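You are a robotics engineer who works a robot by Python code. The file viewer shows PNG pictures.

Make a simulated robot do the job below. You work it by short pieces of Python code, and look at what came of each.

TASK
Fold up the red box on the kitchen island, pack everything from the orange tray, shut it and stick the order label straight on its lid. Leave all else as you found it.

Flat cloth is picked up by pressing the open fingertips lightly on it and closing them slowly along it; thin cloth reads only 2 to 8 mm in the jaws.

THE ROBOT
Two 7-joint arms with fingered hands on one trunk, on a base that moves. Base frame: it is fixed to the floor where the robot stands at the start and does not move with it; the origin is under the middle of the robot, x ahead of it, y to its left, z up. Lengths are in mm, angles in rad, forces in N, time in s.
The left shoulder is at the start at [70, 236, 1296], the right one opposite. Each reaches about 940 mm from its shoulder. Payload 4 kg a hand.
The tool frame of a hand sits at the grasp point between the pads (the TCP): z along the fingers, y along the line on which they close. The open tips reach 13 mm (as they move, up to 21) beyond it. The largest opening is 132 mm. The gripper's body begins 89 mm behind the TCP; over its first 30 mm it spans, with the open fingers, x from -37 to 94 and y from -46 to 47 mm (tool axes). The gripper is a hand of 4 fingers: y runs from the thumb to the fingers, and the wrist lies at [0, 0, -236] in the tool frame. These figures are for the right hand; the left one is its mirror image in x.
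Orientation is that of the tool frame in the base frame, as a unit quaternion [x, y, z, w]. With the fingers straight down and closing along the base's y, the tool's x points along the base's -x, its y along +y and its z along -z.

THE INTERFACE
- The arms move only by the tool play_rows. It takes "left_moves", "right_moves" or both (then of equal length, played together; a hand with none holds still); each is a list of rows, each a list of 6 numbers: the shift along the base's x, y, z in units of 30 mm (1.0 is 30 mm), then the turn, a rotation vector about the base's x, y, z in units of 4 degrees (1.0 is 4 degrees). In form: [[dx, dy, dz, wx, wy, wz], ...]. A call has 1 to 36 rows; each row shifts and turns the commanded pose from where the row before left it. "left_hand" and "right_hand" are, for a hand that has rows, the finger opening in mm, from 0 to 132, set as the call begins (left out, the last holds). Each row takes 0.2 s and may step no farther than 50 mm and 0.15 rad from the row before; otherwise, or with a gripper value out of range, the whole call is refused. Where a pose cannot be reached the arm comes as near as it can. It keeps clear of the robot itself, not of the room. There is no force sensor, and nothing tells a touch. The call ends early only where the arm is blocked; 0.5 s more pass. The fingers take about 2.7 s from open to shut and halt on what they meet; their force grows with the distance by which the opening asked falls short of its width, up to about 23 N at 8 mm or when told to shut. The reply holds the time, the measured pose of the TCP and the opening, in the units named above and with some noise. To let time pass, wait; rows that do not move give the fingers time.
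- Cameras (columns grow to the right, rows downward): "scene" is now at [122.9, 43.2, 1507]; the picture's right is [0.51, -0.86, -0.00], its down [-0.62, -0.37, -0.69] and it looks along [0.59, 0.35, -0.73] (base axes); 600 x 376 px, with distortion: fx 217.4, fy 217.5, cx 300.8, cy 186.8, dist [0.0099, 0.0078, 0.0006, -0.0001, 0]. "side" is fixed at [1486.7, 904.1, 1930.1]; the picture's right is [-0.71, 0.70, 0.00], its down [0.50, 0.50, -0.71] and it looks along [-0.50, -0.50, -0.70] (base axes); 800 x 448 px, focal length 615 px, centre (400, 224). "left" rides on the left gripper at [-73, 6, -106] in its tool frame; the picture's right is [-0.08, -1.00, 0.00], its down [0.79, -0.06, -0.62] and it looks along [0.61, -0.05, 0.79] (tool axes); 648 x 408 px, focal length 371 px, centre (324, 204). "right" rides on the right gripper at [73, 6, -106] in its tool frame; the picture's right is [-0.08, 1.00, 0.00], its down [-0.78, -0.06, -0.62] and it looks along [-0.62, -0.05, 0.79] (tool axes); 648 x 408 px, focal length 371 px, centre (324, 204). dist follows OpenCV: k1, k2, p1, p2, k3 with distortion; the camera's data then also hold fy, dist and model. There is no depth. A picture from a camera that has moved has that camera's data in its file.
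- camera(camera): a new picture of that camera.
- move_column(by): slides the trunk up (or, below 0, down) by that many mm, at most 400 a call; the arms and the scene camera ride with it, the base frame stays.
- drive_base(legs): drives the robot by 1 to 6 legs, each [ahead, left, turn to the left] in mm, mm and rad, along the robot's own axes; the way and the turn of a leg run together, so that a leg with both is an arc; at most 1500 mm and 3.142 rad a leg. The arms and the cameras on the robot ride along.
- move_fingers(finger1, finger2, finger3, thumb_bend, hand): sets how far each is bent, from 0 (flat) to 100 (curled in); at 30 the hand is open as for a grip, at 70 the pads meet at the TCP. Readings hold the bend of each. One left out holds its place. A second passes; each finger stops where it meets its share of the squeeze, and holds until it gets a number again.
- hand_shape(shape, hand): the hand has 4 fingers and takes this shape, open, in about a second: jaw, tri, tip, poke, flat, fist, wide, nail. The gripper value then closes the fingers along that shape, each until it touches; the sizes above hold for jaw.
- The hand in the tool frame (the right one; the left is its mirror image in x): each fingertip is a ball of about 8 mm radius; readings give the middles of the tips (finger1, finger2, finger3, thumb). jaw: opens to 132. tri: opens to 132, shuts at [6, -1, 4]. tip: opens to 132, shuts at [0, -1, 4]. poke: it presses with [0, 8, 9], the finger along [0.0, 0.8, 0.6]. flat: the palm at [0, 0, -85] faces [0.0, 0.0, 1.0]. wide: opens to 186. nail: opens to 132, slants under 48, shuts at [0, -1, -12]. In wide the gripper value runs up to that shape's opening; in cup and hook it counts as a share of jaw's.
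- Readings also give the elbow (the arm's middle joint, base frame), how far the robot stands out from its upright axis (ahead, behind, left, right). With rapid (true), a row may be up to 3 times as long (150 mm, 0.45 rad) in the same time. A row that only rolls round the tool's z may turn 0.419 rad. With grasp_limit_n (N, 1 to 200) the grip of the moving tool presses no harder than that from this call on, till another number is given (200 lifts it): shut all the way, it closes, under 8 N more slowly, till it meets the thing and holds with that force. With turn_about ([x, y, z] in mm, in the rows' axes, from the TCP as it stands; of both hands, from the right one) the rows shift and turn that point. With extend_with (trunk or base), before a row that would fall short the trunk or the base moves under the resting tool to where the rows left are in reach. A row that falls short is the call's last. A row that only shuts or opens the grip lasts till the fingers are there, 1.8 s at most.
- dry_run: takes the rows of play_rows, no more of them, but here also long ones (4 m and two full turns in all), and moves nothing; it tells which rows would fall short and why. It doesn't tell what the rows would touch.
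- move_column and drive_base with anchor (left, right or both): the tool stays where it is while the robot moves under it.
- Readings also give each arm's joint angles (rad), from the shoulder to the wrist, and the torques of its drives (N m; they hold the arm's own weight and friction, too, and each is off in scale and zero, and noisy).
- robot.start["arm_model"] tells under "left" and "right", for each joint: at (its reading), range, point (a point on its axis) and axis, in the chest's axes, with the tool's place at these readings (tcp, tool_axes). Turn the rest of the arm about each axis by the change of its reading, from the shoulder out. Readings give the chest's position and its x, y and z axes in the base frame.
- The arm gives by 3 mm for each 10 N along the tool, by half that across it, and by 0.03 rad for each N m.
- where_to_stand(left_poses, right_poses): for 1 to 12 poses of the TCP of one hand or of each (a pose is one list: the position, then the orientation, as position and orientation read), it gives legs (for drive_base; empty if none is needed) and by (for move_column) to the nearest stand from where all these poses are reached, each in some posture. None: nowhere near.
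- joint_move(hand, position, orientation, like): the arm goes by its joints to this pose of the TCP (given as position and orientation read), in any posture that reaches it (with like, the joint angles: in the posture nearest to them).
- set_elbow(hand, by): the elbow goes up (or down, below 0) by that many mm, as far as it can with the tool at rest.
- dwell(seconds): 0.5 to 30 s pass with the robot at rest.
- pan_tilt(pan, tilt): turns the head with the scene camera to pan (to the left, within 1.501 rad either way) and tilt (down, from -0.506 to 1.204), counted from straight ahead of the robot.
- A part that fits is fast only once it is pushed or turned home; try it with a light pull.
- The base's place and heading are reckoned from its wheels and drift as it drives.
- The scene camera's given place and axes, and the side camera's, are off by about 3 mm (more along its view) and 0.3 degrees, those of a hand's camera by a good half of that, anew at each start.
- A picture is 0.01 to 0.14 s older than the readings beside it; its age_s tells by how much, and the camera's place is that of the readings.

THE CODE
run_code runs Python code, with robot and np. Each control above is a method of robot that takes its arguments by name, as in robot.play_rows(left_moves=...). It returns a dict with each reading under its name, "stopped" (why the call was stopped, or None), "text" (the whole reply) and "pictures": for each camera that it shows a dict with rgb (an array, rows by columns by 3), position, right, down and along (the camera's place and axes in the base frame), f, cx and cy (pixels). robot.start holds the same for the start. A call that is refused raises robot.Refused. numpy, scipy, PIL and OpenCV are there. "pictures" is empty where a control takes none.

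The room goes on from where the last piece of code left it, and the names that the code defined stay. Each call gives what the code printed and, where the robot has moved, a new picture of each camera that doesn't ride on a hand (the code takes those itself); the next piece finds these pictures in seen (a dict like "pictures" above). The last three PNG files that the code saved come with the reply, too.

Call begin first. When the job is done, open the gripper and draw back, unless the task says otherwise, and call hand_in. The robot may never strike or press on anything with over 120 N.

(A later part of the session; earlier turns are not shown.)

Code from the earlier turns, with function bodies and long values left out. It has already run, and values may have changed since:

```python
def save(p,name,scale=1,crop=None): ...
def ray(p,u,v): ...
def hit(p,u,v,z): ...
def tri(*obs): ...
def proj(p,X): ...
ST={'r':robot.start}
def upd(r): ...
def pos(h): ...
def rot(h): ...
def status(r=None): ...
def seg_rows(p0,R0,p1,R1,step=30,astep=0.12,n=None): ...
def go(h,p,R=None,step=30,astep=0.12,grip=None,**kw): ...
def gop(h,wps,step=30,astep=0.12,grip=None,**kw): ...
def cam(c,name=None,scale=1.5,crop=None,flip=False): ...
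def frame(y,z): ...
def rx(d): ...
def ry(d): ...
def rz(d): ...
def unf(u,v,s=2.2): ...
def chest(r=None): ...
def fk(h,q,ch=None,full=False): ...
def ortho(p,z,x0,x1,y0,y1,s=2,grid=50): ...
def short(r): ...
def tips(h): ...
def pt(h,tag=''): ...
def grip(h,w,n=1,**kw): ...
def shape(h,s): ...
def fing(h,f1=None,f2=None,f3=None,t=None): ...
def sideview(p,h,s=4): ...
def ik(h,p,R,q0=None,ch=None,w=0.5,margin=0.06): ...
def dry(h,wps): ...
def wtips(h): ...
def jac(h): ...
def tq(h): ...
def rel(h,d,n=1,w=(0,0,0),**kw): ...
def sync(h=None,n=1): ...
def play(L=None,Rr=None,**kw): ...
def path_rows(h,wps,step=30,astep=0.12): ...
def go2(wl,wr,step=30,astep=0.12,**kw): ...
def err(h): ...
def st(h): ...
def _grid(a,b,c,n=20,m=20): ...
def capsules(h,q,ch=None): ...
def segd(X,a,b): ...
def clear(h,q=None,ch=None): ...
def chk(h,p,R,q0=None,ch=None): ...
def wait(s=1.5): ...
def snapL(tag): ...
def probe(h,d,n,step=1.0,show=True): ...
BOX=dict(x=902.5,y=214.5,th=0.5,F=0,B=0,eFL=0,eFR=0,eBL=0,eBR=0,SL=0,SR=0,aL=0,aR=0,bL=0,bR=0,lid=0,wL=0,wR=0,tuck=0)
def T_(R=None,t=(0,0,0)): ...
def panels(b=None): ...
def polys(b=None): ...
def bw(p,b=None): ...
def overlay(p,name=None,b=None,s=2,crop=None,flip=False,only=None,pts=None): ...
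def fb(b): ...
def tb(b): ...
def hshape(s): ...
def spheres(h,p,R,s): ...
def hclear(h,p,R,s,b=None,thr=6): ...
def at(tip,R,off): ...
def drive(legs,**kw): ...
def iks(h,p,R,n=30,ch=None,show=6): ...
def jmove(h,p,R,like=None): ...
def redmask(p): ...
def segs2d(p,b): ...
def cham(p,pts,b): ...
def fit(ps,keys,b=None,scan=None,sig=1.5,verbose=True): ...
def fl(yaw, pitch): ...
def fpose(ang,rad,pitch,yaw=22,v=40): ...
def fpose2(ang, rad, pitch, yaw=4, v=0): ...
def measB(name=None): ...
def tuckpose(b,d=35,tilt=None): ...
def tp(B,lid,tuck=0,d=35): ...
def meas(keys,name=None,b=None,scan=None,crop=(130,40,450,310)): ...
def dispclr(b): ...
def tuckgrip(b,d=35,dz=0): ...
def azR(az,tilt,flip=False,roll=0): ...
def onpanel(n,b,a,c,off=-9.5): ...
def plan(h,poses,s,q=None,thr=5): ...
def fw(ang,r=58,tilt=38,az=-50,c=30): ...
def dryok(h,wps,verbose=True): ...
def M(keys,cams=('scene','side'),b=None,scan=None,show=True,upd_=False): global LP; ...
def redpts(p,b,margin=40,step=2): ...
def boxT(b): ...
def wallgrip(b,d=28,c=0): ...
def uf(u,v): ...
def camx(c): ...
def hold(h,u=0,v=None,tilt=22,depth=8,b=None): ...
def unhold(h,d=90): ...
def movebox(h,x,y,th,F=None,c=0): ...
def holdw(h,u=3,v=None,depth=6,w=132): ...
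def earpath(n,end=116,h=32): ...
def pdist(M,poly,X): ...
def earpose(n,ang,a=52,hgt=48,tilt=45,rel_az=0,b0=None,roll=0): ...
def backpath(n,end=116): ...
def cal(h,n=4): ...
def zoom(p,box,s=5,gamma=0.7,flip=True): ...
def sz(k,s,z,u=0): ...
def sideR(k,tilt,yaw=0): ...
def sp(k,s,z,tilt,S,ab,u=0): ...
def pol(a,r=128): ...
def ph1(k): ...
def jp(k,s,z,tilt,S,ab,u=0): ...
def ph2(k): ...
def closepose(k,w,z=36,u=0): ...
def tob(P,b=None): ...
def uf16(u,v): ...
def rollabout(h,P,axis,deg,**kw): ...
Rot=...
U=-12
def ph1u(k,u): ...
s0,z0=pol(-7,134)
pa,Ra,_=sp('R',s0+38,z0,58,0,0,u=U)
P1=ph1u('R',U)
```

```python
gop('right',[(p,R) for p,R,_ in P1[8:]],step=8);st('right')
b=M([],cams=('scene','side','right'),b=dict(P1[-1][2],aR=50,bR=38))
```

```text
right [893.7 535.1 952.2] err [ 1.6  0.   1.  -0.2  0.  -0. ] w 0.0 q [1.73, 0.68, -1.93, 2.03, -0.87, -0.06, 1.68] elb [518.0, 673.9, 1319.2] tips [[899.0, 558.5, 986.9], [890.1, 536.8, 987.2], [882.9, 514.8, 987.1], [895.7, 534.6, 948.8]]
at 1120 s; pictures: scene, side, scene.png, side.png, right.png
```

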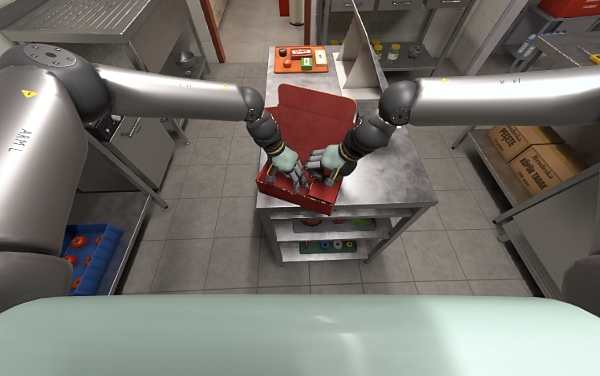

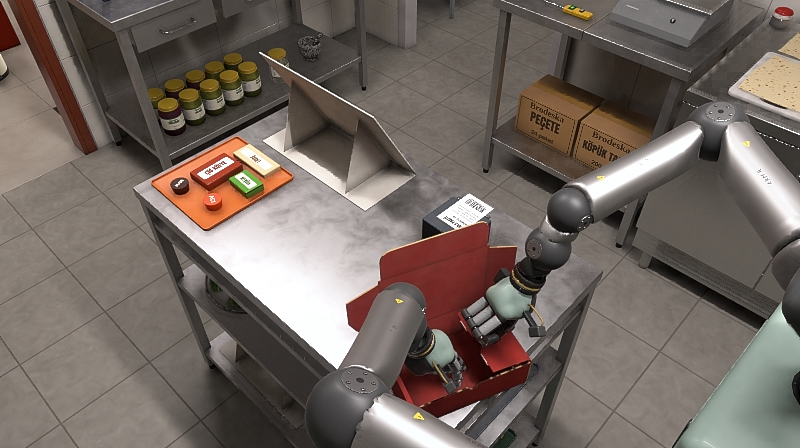

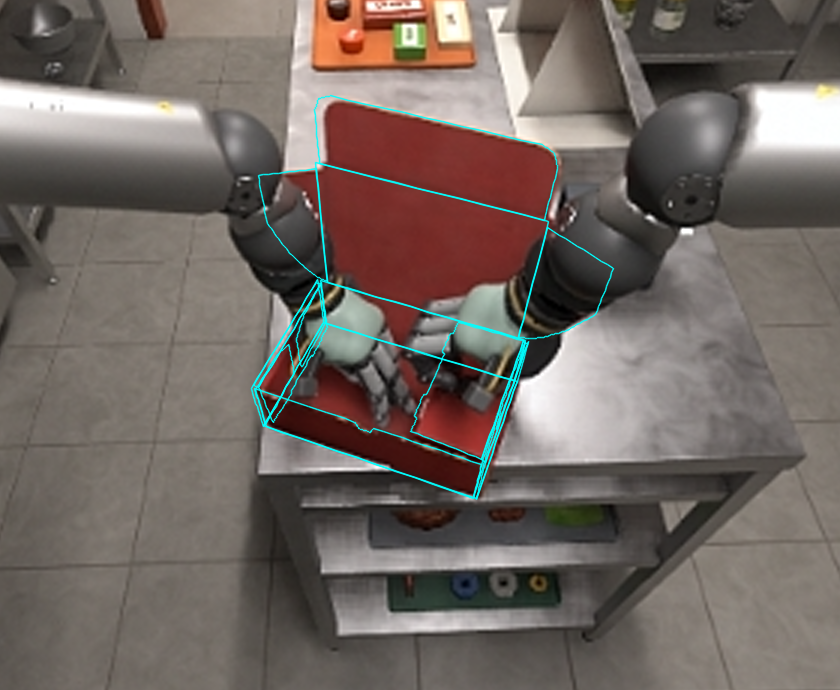

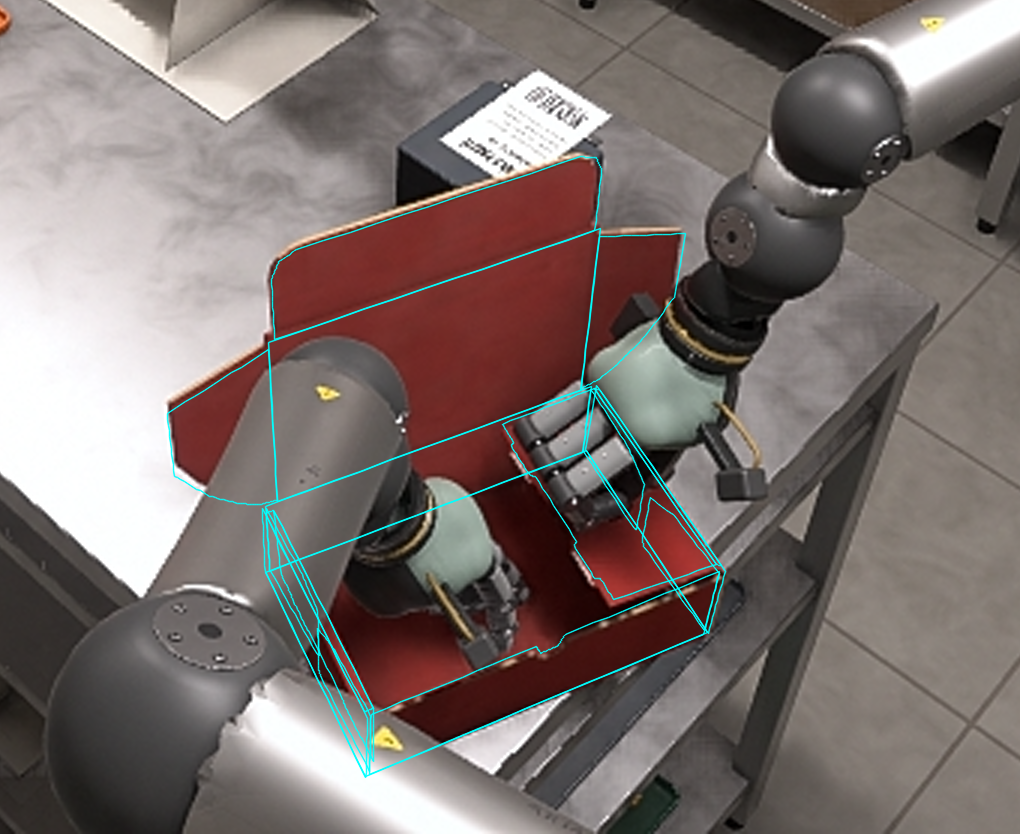

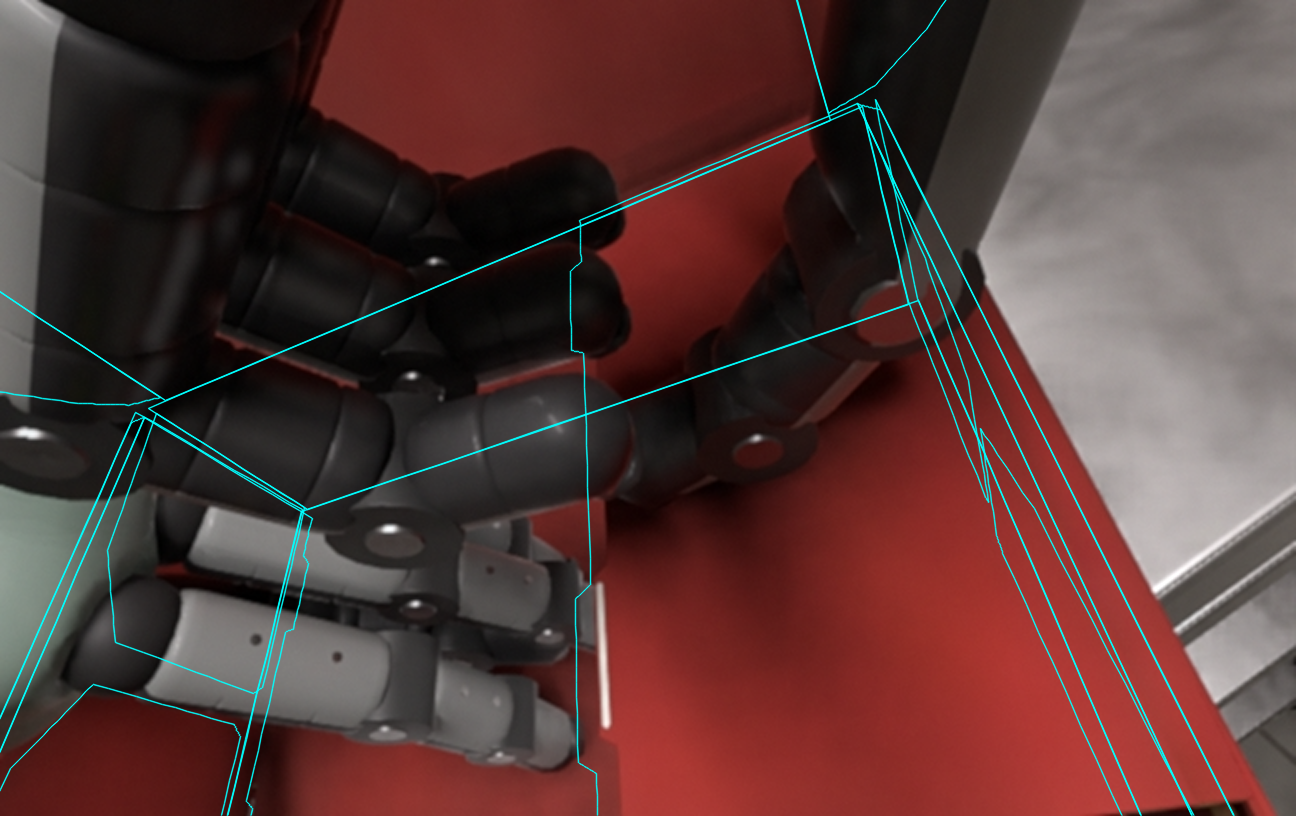

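```python
wait(25)
gop('right',[(p,R) for p,R,_ in [sp('R',-52,103,30,90,68,u=U),sp('R',-30,125,38,90,46,u=U),sp('R',-5,145,42,90,46,u=U),sp('R',30,170,45,90,46,u=U)]],step=12)
shape('right','jaw');grip('right',52,8);wait(2)
b=M(['x','y','th','SR','bR'],cams=('scene','side','right'),b=dict(BOX,SR=67,aR=38,bR=25))
```

```text
{'x': 945.8, 'y': 500.5, 'th': -110.3, 'SR': 66.9, 'bR': 32.6} inl 0.42
at 1154 s; pictures: scene, side, scene.png, side.png, right.png
```

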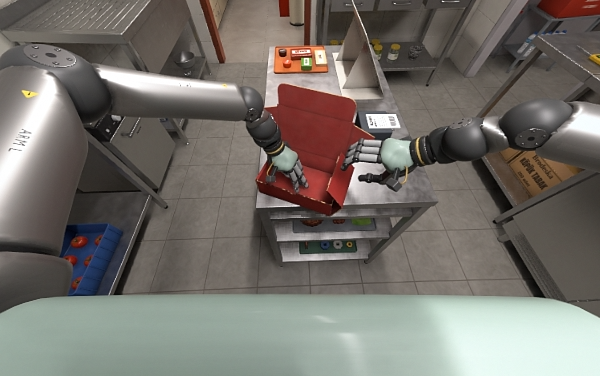

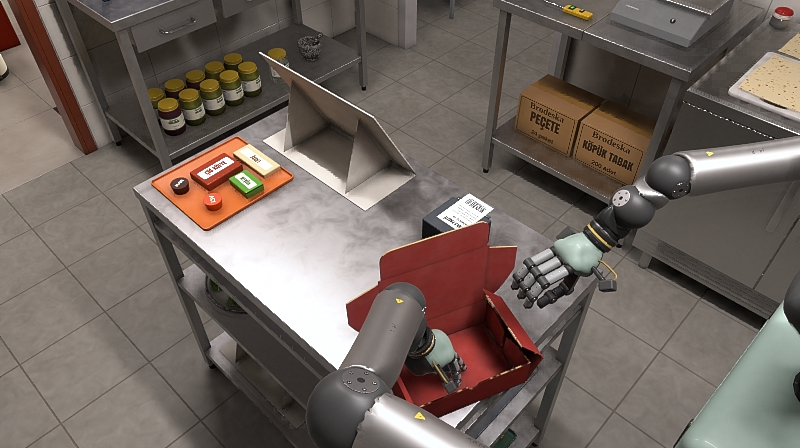

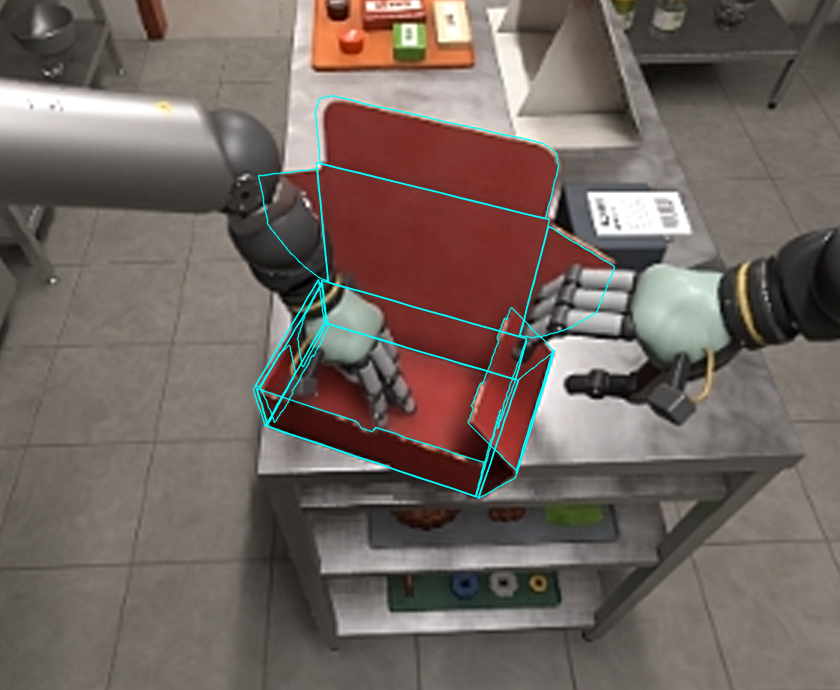

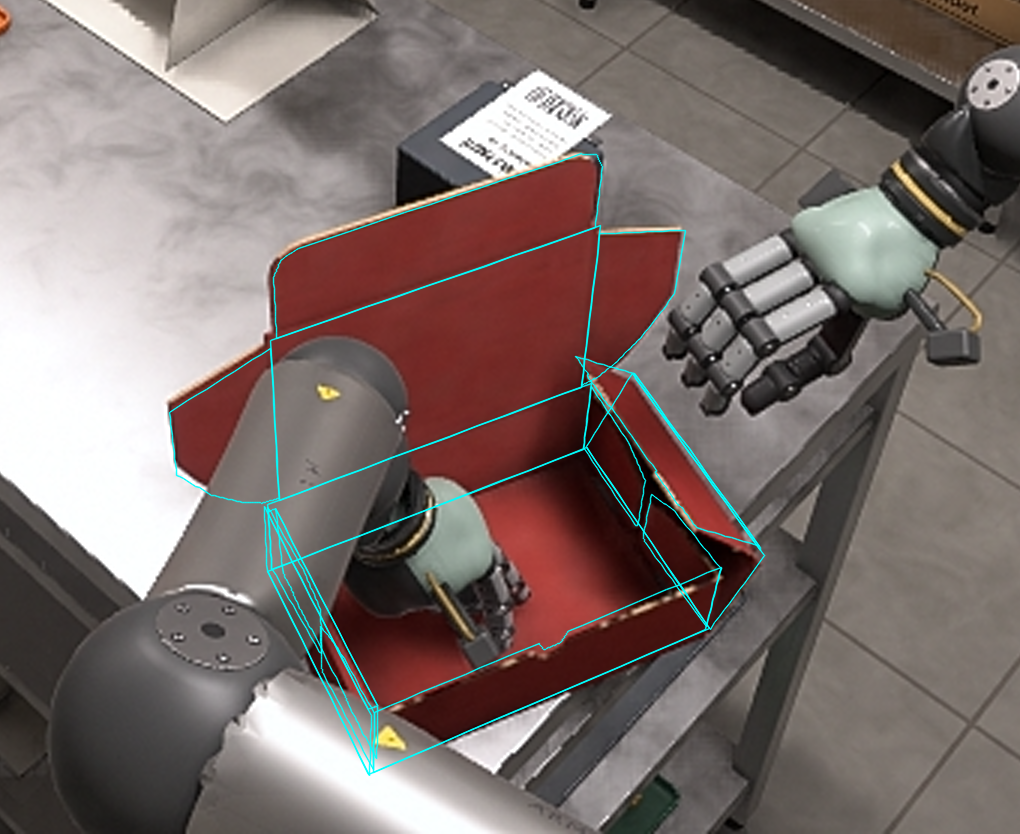

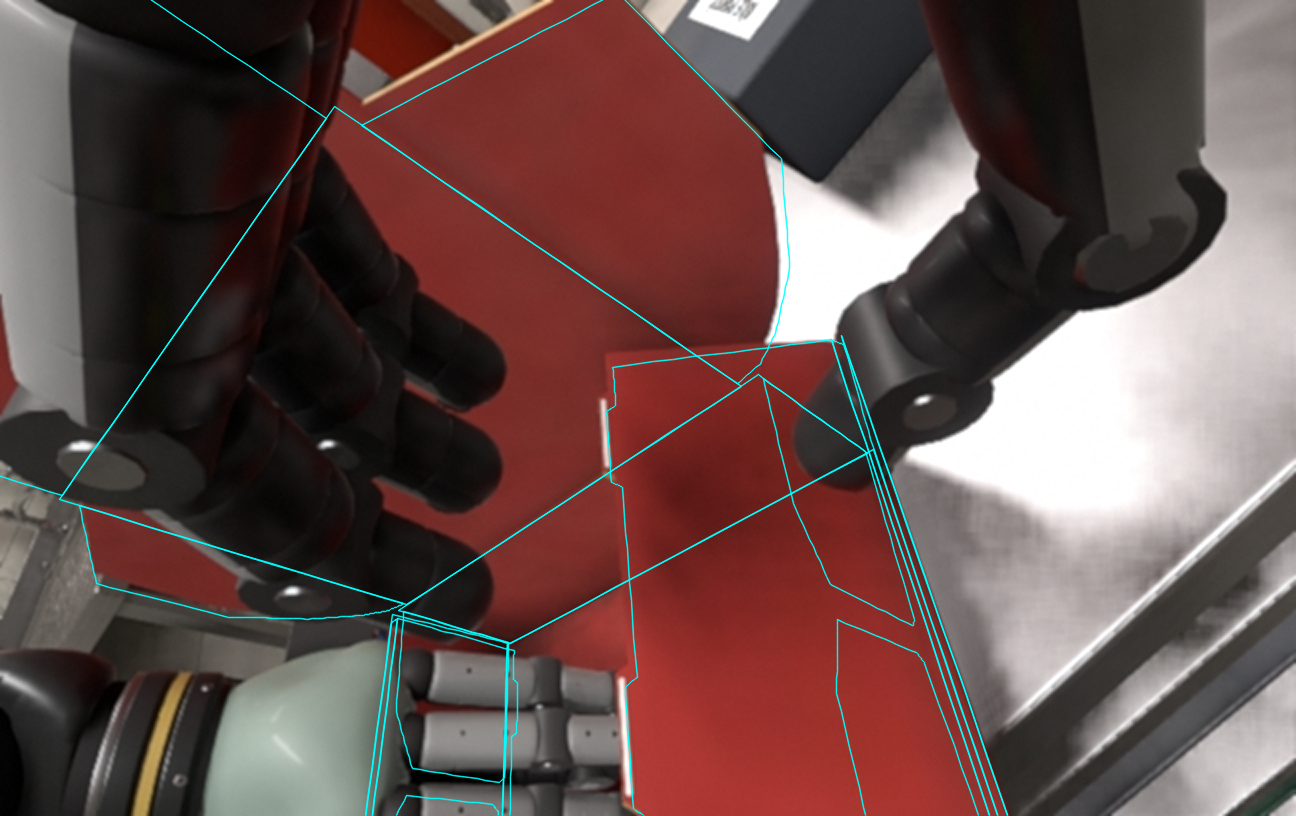

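```python
BOX.update(x=946.8,y=501,th=-110.4,SR=67,aR=40,bR=29)
U2=-5
def ph2u(k,u): return [jp(k,*x,u=u) for x in [(14,130,45,67,64),(0,118,45,67,64),(-25,112,38,82,62),(-45,100,28,90,68),(-56,84,20,90,88),(-59,62,10,90,110),(-60,38,0,90,133)]]
P2=ph2u('R',U2)
q=None
for p,R,_ in P2: q=chk('right',p,R,q)
gop('right',[(p,R) for p,R,_ in P2[:5]],step=9);st('right')
b=M([],cams=('scene','side','right'),b=dict(P2[4][2]),show=('side','right'))
```

```text
right [794.3 563.1 972. ] e 0.0 0.0 q [1.6, 1.26, -1.92, 2.19, -0.56, 0.09, 1.22] elb [ 388.1  826.3 1276. ] clear sign/table (504, 141)
right [807.4 558.2 960. ] e 0.0 0.0 q [1.57, 1.21, -1.93, 2.16, -0.52, 0.05, 1.23] elb [ 395.4  810.5 1271.8] clear sign/table (500, 129)
right [828.7 550.3 957.5] e 0.0 0.0 q [1.62, 1.07, -1.92, 2.14, -0.65, -0.02, 1.36] elb [ 420.5  766.7 1282.8] clear sign/table (491, 135)
right [845.1 544.2 951. ] e 0.0 0.0 q [1.69, 0.88, -1.92, 2.09, -0.83, -0.04, 1.53] elb [ 462.7  716.3 1301.7] clear sign/table (484, 139)
right [854.2 540.8 939.6] e 0.0 0.0 q [1.72, 0.72, -1.93, 2.02, -0.94, -0.03, 1.63] elb [ 503.3  682.4 1313. ] clear sign/table (478, 134)
right [856.4 540.  923.5] e 0.0 0.0 q [1.73, 0.55, -1.96, 1.91, -1.07, 0.01, 1.7] elb [ 554.1  652.4 1321.8] clear sign/table (473, 123)
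right [857.6 539.5 905.5] e 0.0 0.0 q [1.73, 0.38, -1.99, 1.77, -1.19, 0.07, 1.74] elb [ 610.1  630.2 1322.3] clear sign/table (469, 107)
right [855.4 541.  939.8] err [ 1.2  0.2  0.2 -0.1 -0.2  0. ] w 52.8 q [1.75, 0.74, -1.96, 2.04, -0.92, -0.03, 1.63] elb [503.2, 686.1, 1317.7] tips [[894.3, 550.5, 947.0], [886.1, 529.2, 947.4], [880.3, 507.8, 947.1], [825.0, 552.1, 924.2]]
at 1159 s; pictures: scene, side, side.png, right.png
```

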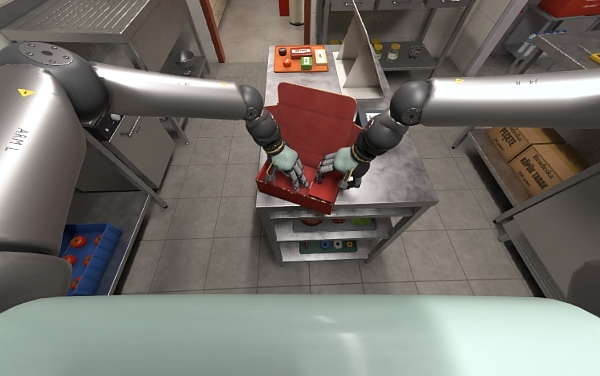

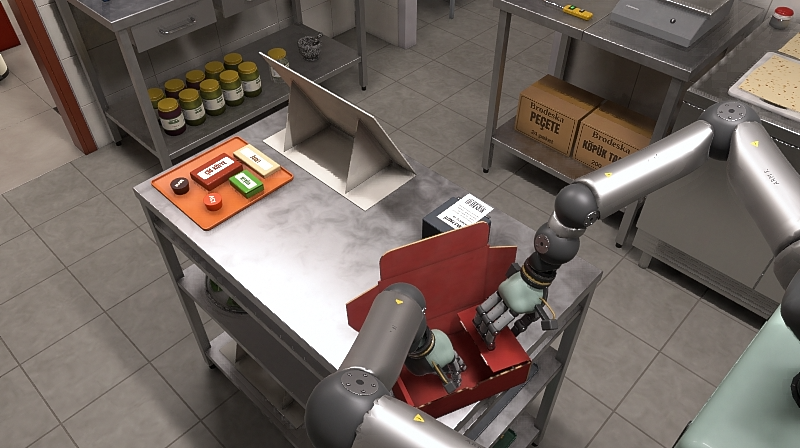

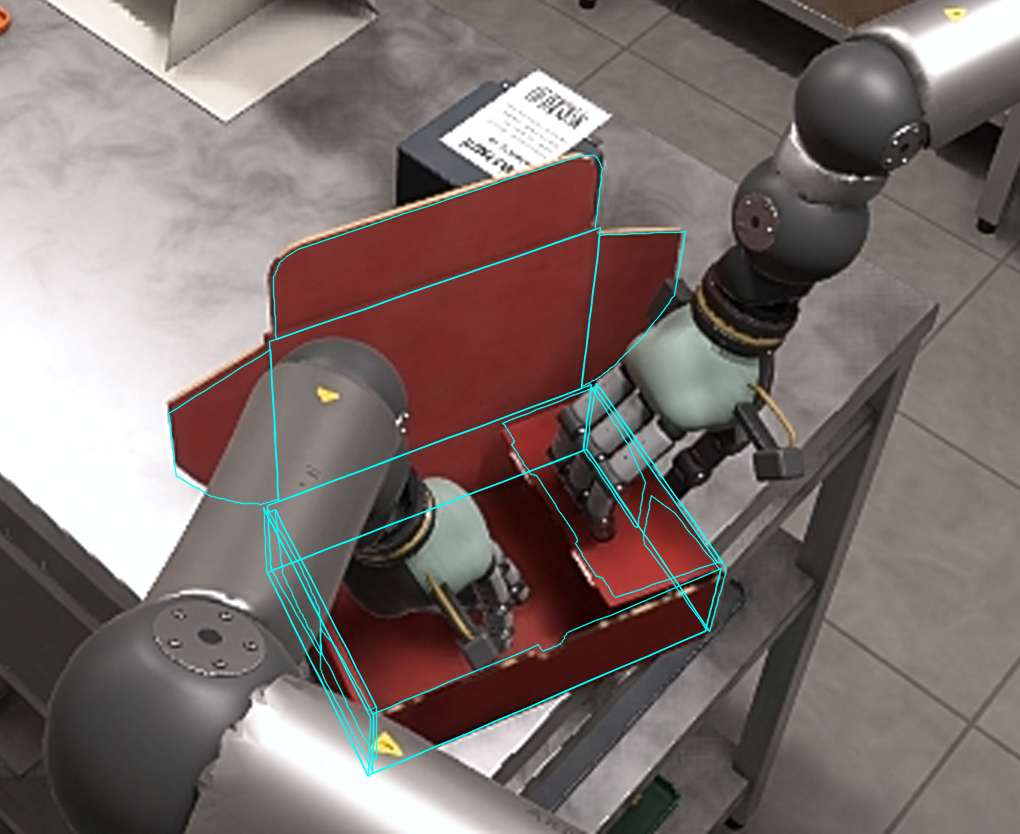

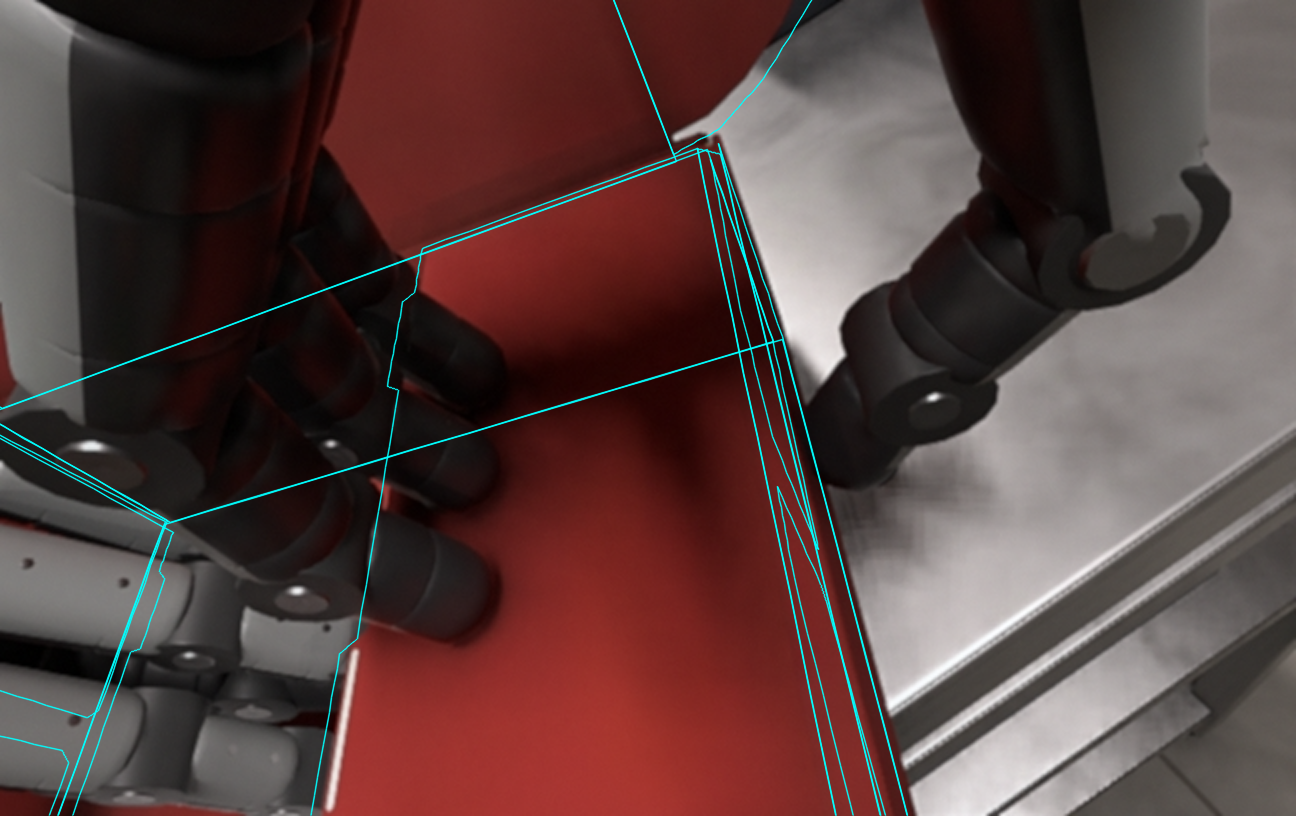

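```python
gop('right',[(p,R) for p,R,_ in P2[5:]],step=8);st('right')
for w in (43,34,25,18):
    p,R=closepose('R',w,z=36,u=U2);go('right',p,R,step=3,grip=w,grasp_limit_n=200);wait(0.8);print(w,ST['r']['right_grip_width'],err('right'))
cam('right','r.png',1.6,flip=True);cam('left','l.png',1.6,flip=True);st('right')
```

```text
right [858.1 540.6 906.6] err [ 0.5  1.1  1.1 -0.1 -0.1  0. ] w 53.5 q [1.74, 0.39, -2.0, 1.8, -1.18, 0.07, 1.75] elb [608.4, 631.4, 1325.0] tips [[897.4, 549.9, 901.9], [889.4, 528.6, 902.5], [883.4, 507.2, 901.5], [823.1, 553.8, 902.9]]
43 40.8 [ 0.5  0.1 -1.1 -0.2  0.   0. ]
34 33.3 [ 1.8  0.5  0.  -0.3 -0.   0. ]
25 26.6 [ 1.8  0.2 -0.4 -0.3 -0.   0.2]
18 19.7 [ 1.8  0.1 -2.1 -0.3 -0.   0.2]
right [843.2 545.6 901.4] err [ 1.8  0.1 -2.1 -0.3 -0.   0.2] w 19.7 q [1.74, 0.44, -2.02, 1.84, -1.16, 0.04, 1.74] elb [596.9, 637.5, 1325.8] tips [[867.5, 561.7, 896.7], [859.5, 540.6, 896.2], [850.2, 517.6, 895.9], [825.6, 551.9, 898.5]]
at 1168 s; pictures: scene, side, r.png, l.png
```

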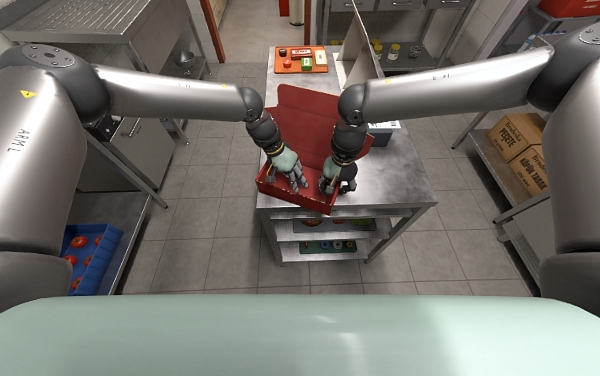

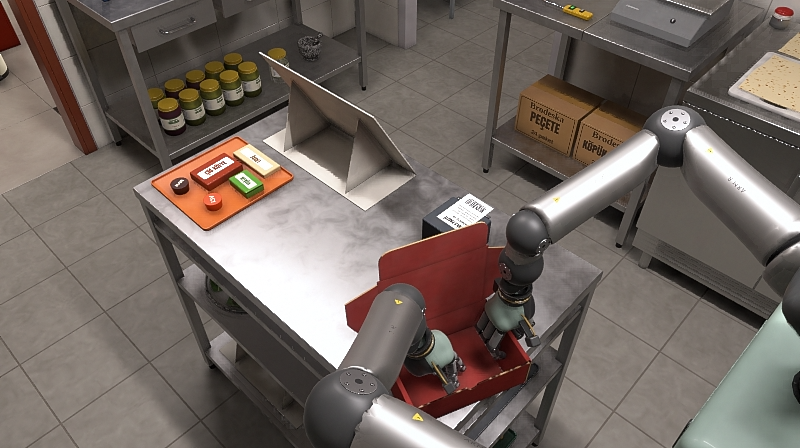

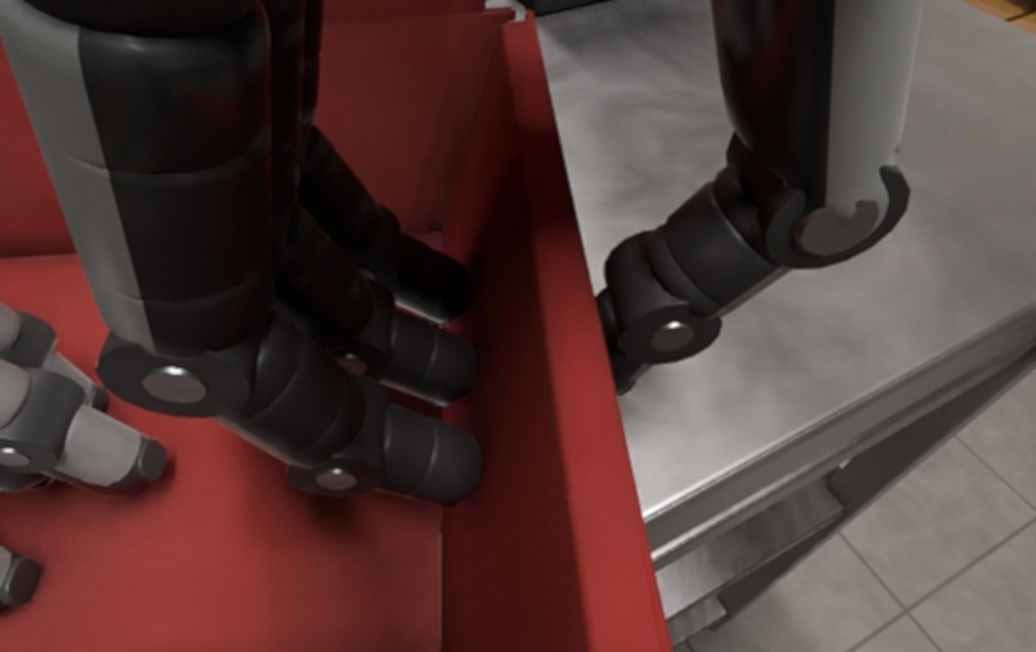

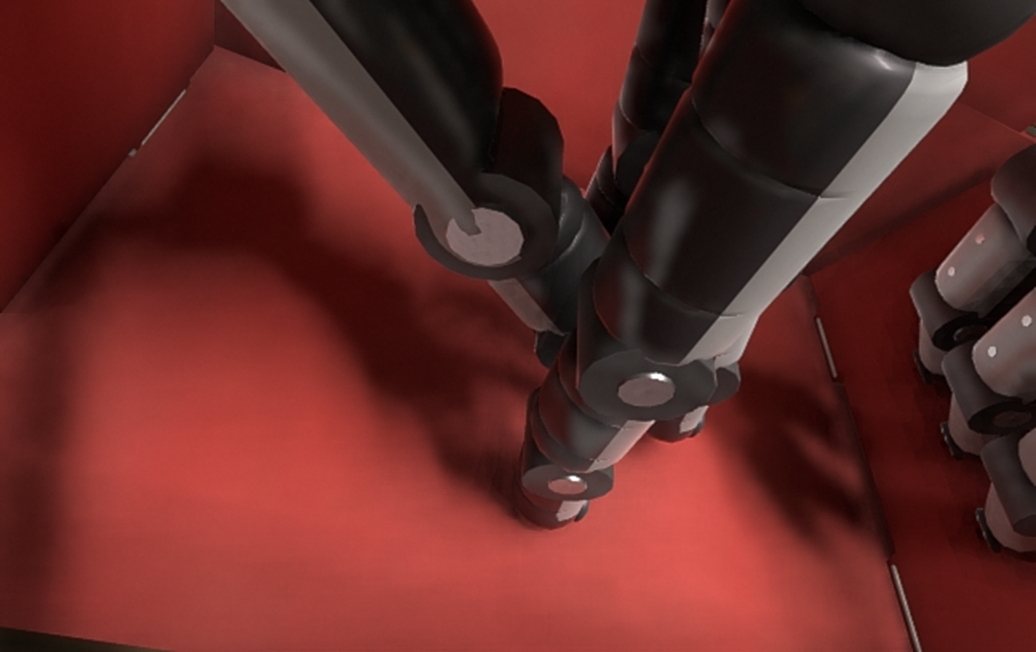

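```python
p,R=closepose('R',13,z=36,u=U2);go('right',p,R,step=3,grip=0);wait(0.8)
t=np.radians(BOX['th']);ud=np.array([np.cos(t),np.sin(t),0]);vd=np.array([-np.sin(t),np.cos(t),0])
P=wtips('right')[3]+8*vd;print(P,tob(P))
for i in range(6):
    rollabout('right',P,ud,4,grip=0);wait(0.7);W=wtips('right');print(ST['r']['right_grip_width'],err('right'),tob(W[1]),tob(W[3]))
pl=camx('left');save(zoom(pl,(440,160,640,408),s=4,gamma=0.6),'l.png');cam('right','r.png',1.6,flip=True)
```

```text
[832.4 549.1 898.8] [  -5.2 -124.    37.8]
17.3 [ 0.7 -0.4 -1.4 -0.  -0.   0.1] [  -5.  -101.3   37.3] [  -4.6 -133.    37. ]
16.3 [ 0.9 -0.3 -2.6 -0.2 -0.1  0.1] [  -5.7 -101.5   37.6] [  -5.2 -131.1   36.2]
13.8 [ 0.2  0.9 -2.3 -0.2 -0.   0.1] [  -6.5 -106.7   40.4] [  -6.  -131.3   36. ]
10.2 [-0.5  2.7 -2.6 -0.1  0.2  0.1] [  -7.5 -109.3   40.9] [  -7.5 -131.7   36.2]
9.9 [-0.5  0.1 -2.5 -0.1  0.2 -0.1] [  -5.  -108.9   42.2] [  -5.  -130.9   35.9]
9.6 [-0.6  0.1 -2.7  0.2  0.4  0. ] [  -5.2 -108.7   40.8] [  -4.9 -130.    35.2]
at 1180 s; pictures: scene, side, l.png, r.png
```

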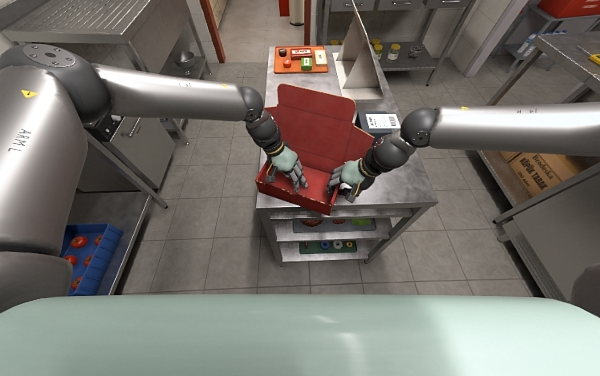

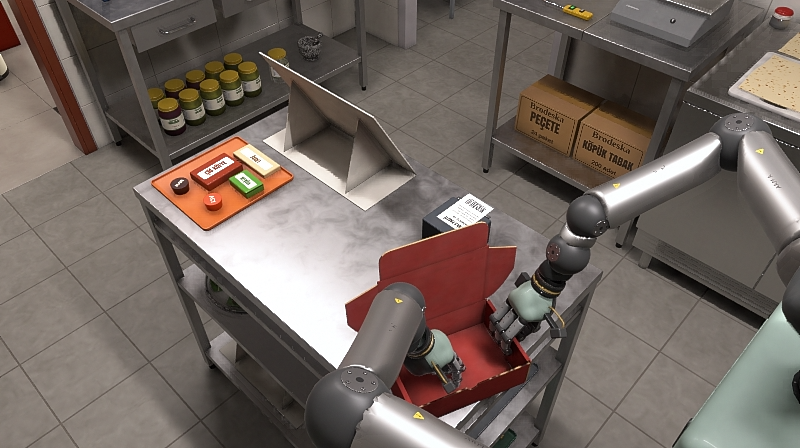

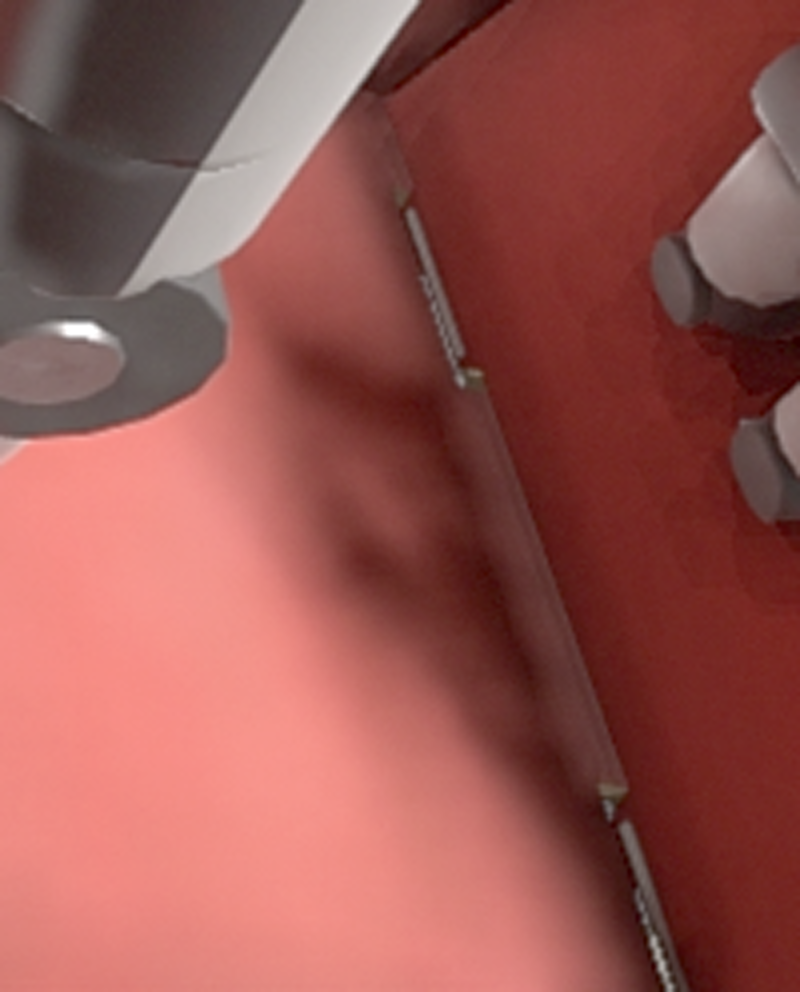

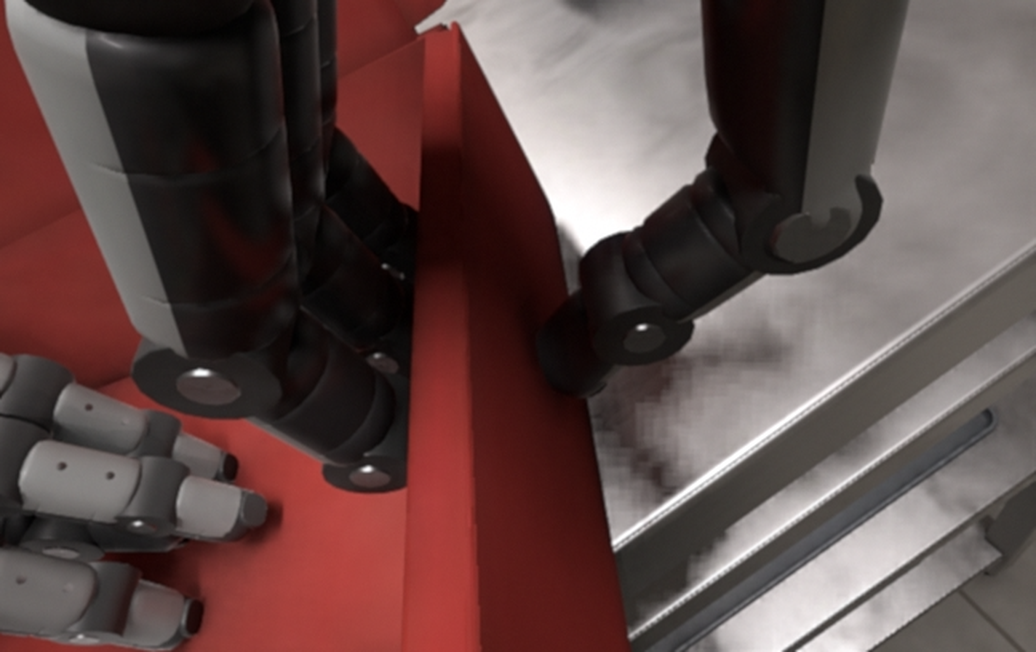

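```python
P=P+2*vd
for i in range(3):
    rollabout('right',P,ud,-8,grip=0);wait(0.4);print(ST['r']['right_grip_width'],err('right'))
wait(20)
grip('right',50,8);wait(1.5);rel('right',[0,0,110],5);wait(2)
pl=camx('left');save(np.hstack([zoom(pl,(0,0,200,248),s=4,gamma=0.6),zoom(pl,(440,160,640,408),s=4,gamma=0.6)]),'l.png');cam('right','r.png',1.6,flip=True)
```

```text
Traceback (most recent call last):
  File "code104", line 3, in <module>
    rollabout('right',P,ud,-8,grip=0);wait(0.4);print(ST['r']['right_grip_width'],err('right'))
                                      ~~~~^^^^^
  File "code15", line 6, in wait
    def wait(s=1.5): return upd(robot.dwell(seconds=s))
                                ~~~~~~~~~~~^^^^^^^^^^^
Refused: 0.4 is not a number from 0.5 to 30
at 1181 s; pictures: scene, side
```

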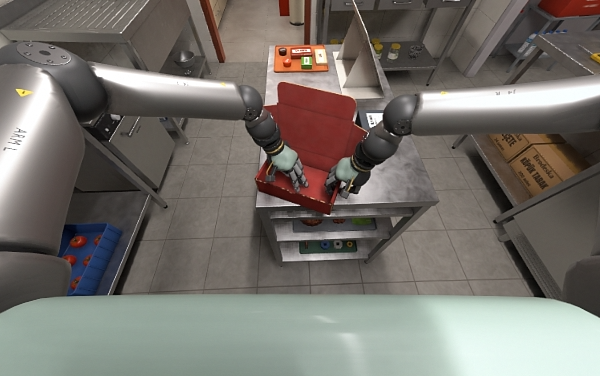

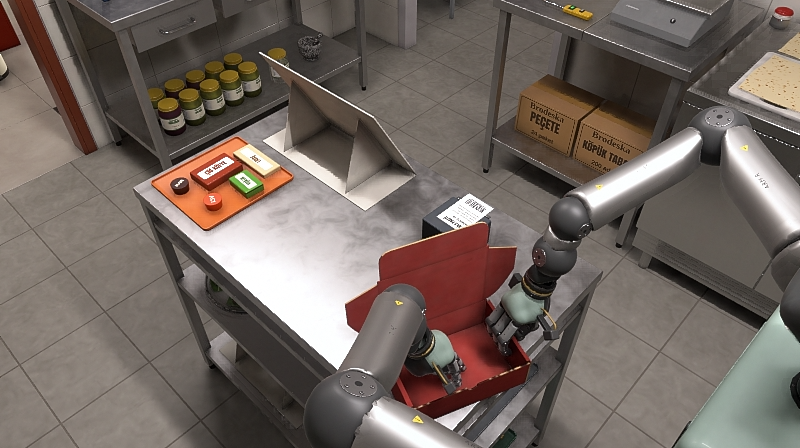

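```python
for i in range(2):
    rollabout('right',P,ud,-8,grip=0);wait(0.5);print(ST['r']['right_grip_width'],err('right'))
wait(20)
grip('right',50,8);wait(1.5);rel('right',[0,0,110],5);wait(2)
pl=camx('left');save(np.hstack([zoom(pl,(0,0,200,248),s=4,gamma=0.6),zoom(pl,(440,160,640,408),s=4,gamma=0.6)]),'l.png');cam('right','r.png',1.6,flip=True)
```

```text
8.7 [-0.5  0.2 -1.3 -0.1 -0.1  0.1]
7.7 [ 0.5  0.6 -1.9 -0.4 -0.2  0.3]
at 1213 s; pictures: scene, side, l.png, r.png
```

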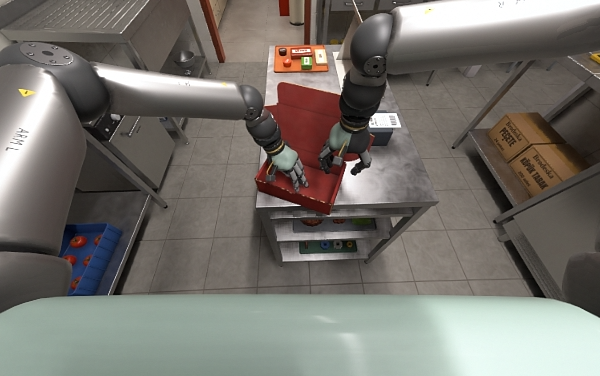

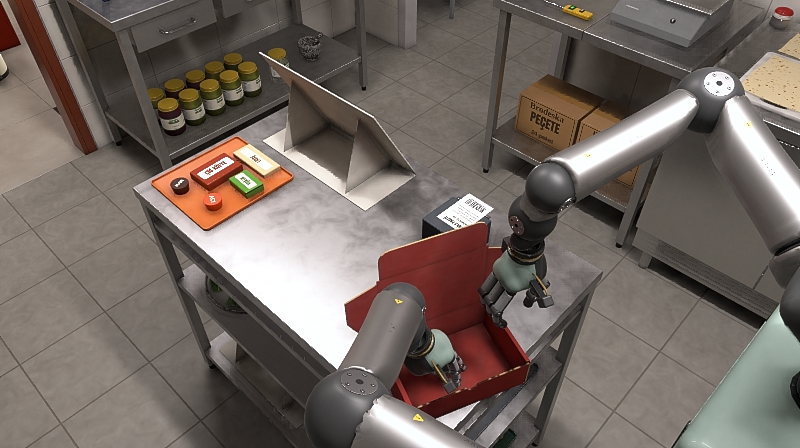

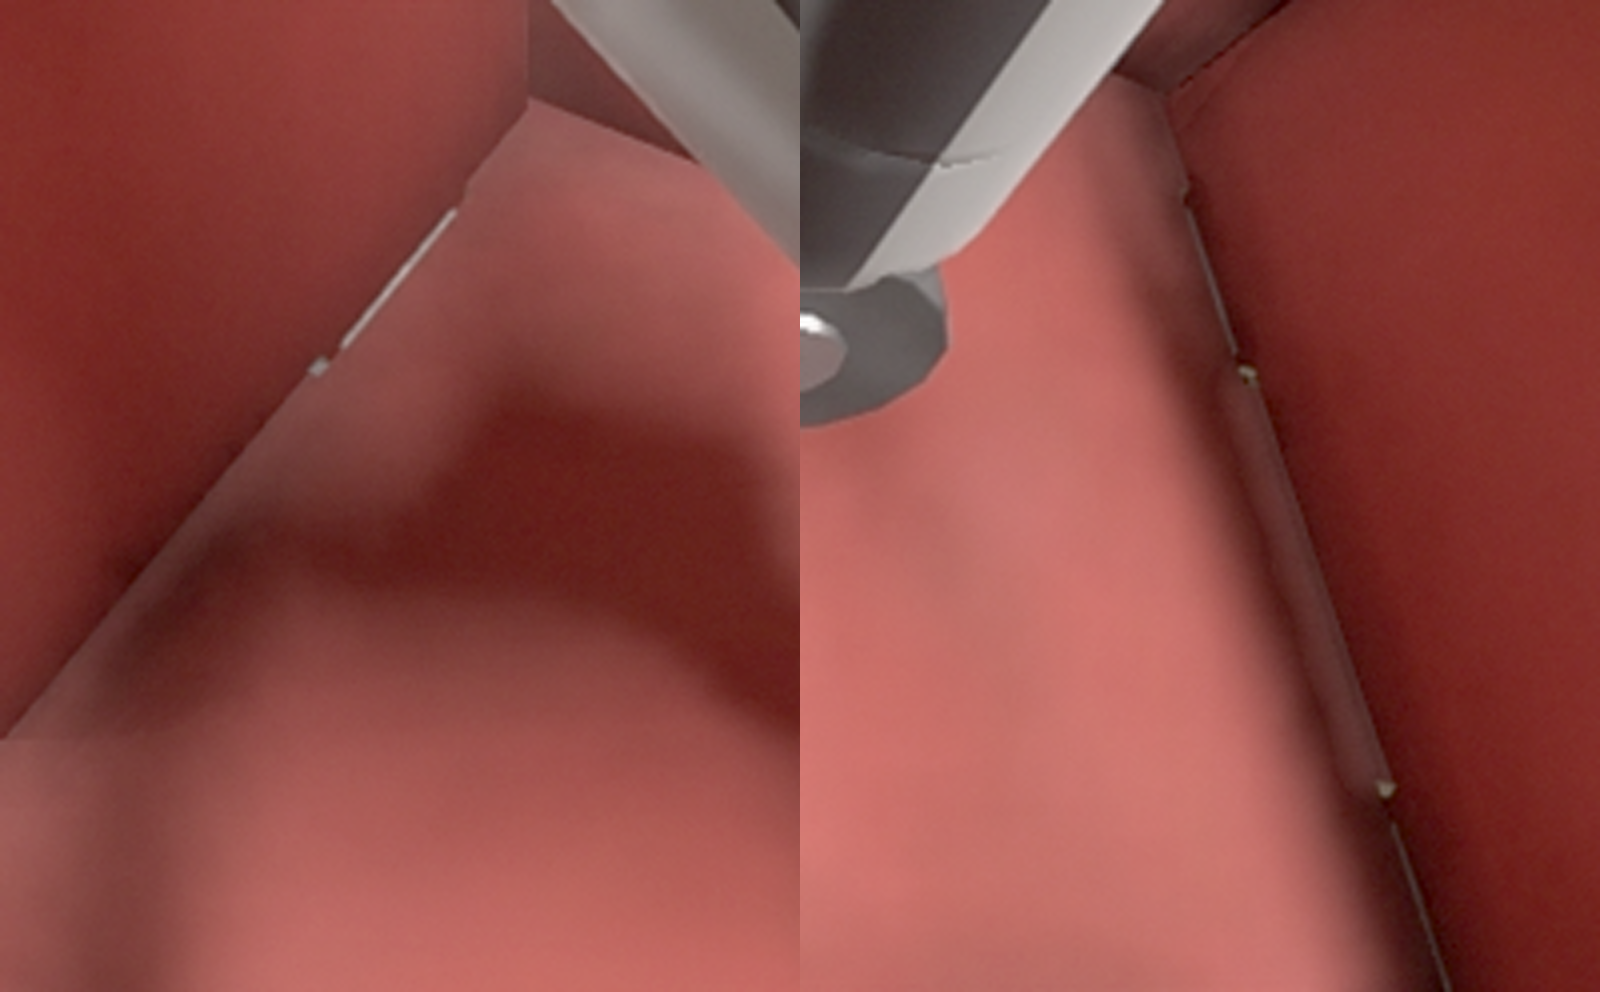

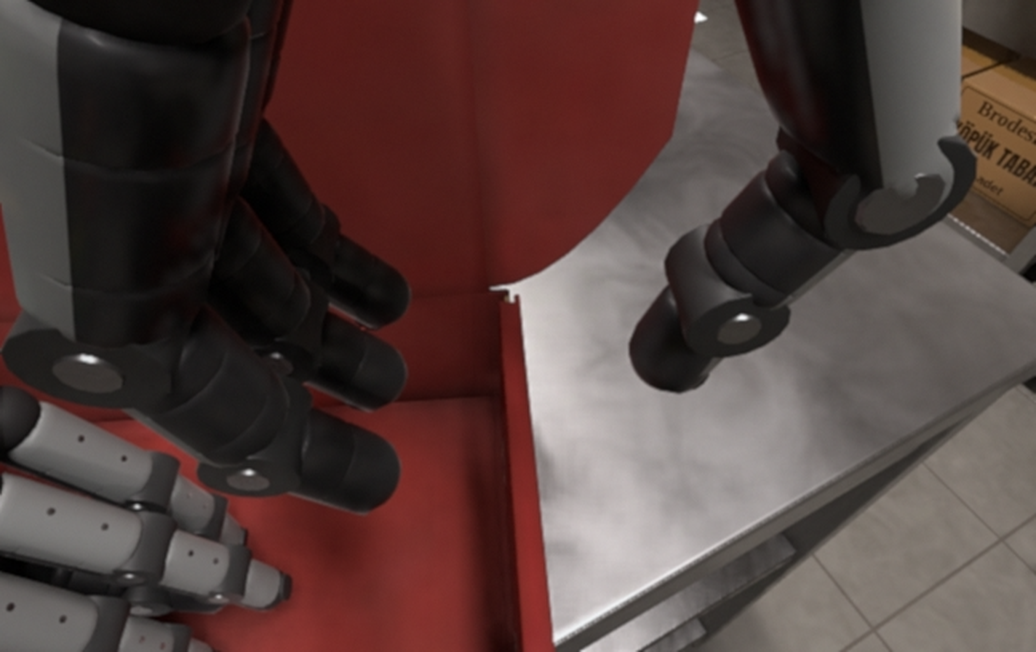

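```python
BOX.update(SR=90,aR=90,bR=88)
go('right',[720,600,1080],sideR('R',10),step=25)
unhold('left');shape('left','jaw');grip('left',132,8);wait(1)
go('left',[1150,560,1100],None,step=25)
b=M(['x','y','th','B','F'],cams=('scene','side'),show=('scene',))
BOX.update(x=b['x'],y=b['y'],th=b['th'])
def look(h,target,az,tilt,dist=170):
    # hand pose so that the hand camera's axis passes through target; camera heading az, tool leaning by tilt toward the camera's back
    sg=1 if h=='right' else -1
    a=np.radians(az);f=np.array([np.cos(a),np.sin(a),0]);t=np.radians(tilt)
    z=np.array([0,0,-1.])*np.cos(t)+f*np.sin(t);x=-sg*(f*np.cos(t)+np.array([0,0,1.])*np.sin(t));y=np.cross(z,x)
    R=Rot.from_matrix(np.c_[x,y,z]);c=np.array([sg*73,6,-106.]);al=np.array([-sg*0.62,-0.05,0.79])
    return np.array(target,float)-R.apply(c+al*dist),R
for h,v,az in(('right',115,BOX['th']+90),('left',-115,BOX['th']-90)):
    p,R=look(h,bw([0,v,3]),az,0,230);chk(h,p,R);print(tob(p),hclear(h,p,R,'jaw',BOX,15))
```

```text
{'x': 949.1, 'y': 498.3, 'th': -111.1, 'B': 88.2, 'F': 88.5} inl 0.6
right [993.4 487.1 942.4] e 0.0 0.0 q [1.83, -0.07, -2.13, 1.34, -1.06, 0.38, 0.24] elb [ 765.1  626.1 1368.2] clear sign/table (474, 143)
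Traceback (most recent call last):
  File "code106", line 15, in <module>
    p,R=look(h,bw([0,v,3]),az,0,230);chk(h,p,R);print(tob(p),hclear(h,p,R,'jaw',BOX,15))
                                                             ~~~~~~^^^^^^^^^^^^^^^^^^^^
  File "code21", line 67, in hclear
    X,r,lab=spheres(h,p,R,s);res=[]
            ~~~~~~~^^^^^^^^^
  File "code21", line 54, in spheres
    for i,c in enumerate(hshape(s)):
                         ~~~~~~^^^
  File "code21", line 50, in hshape
    if isinstance(s,str): return SH[s]
                                 ~~^^^
KeyError: 'jaw'
at 1224 s; pictures: scene, side, scene.png
```

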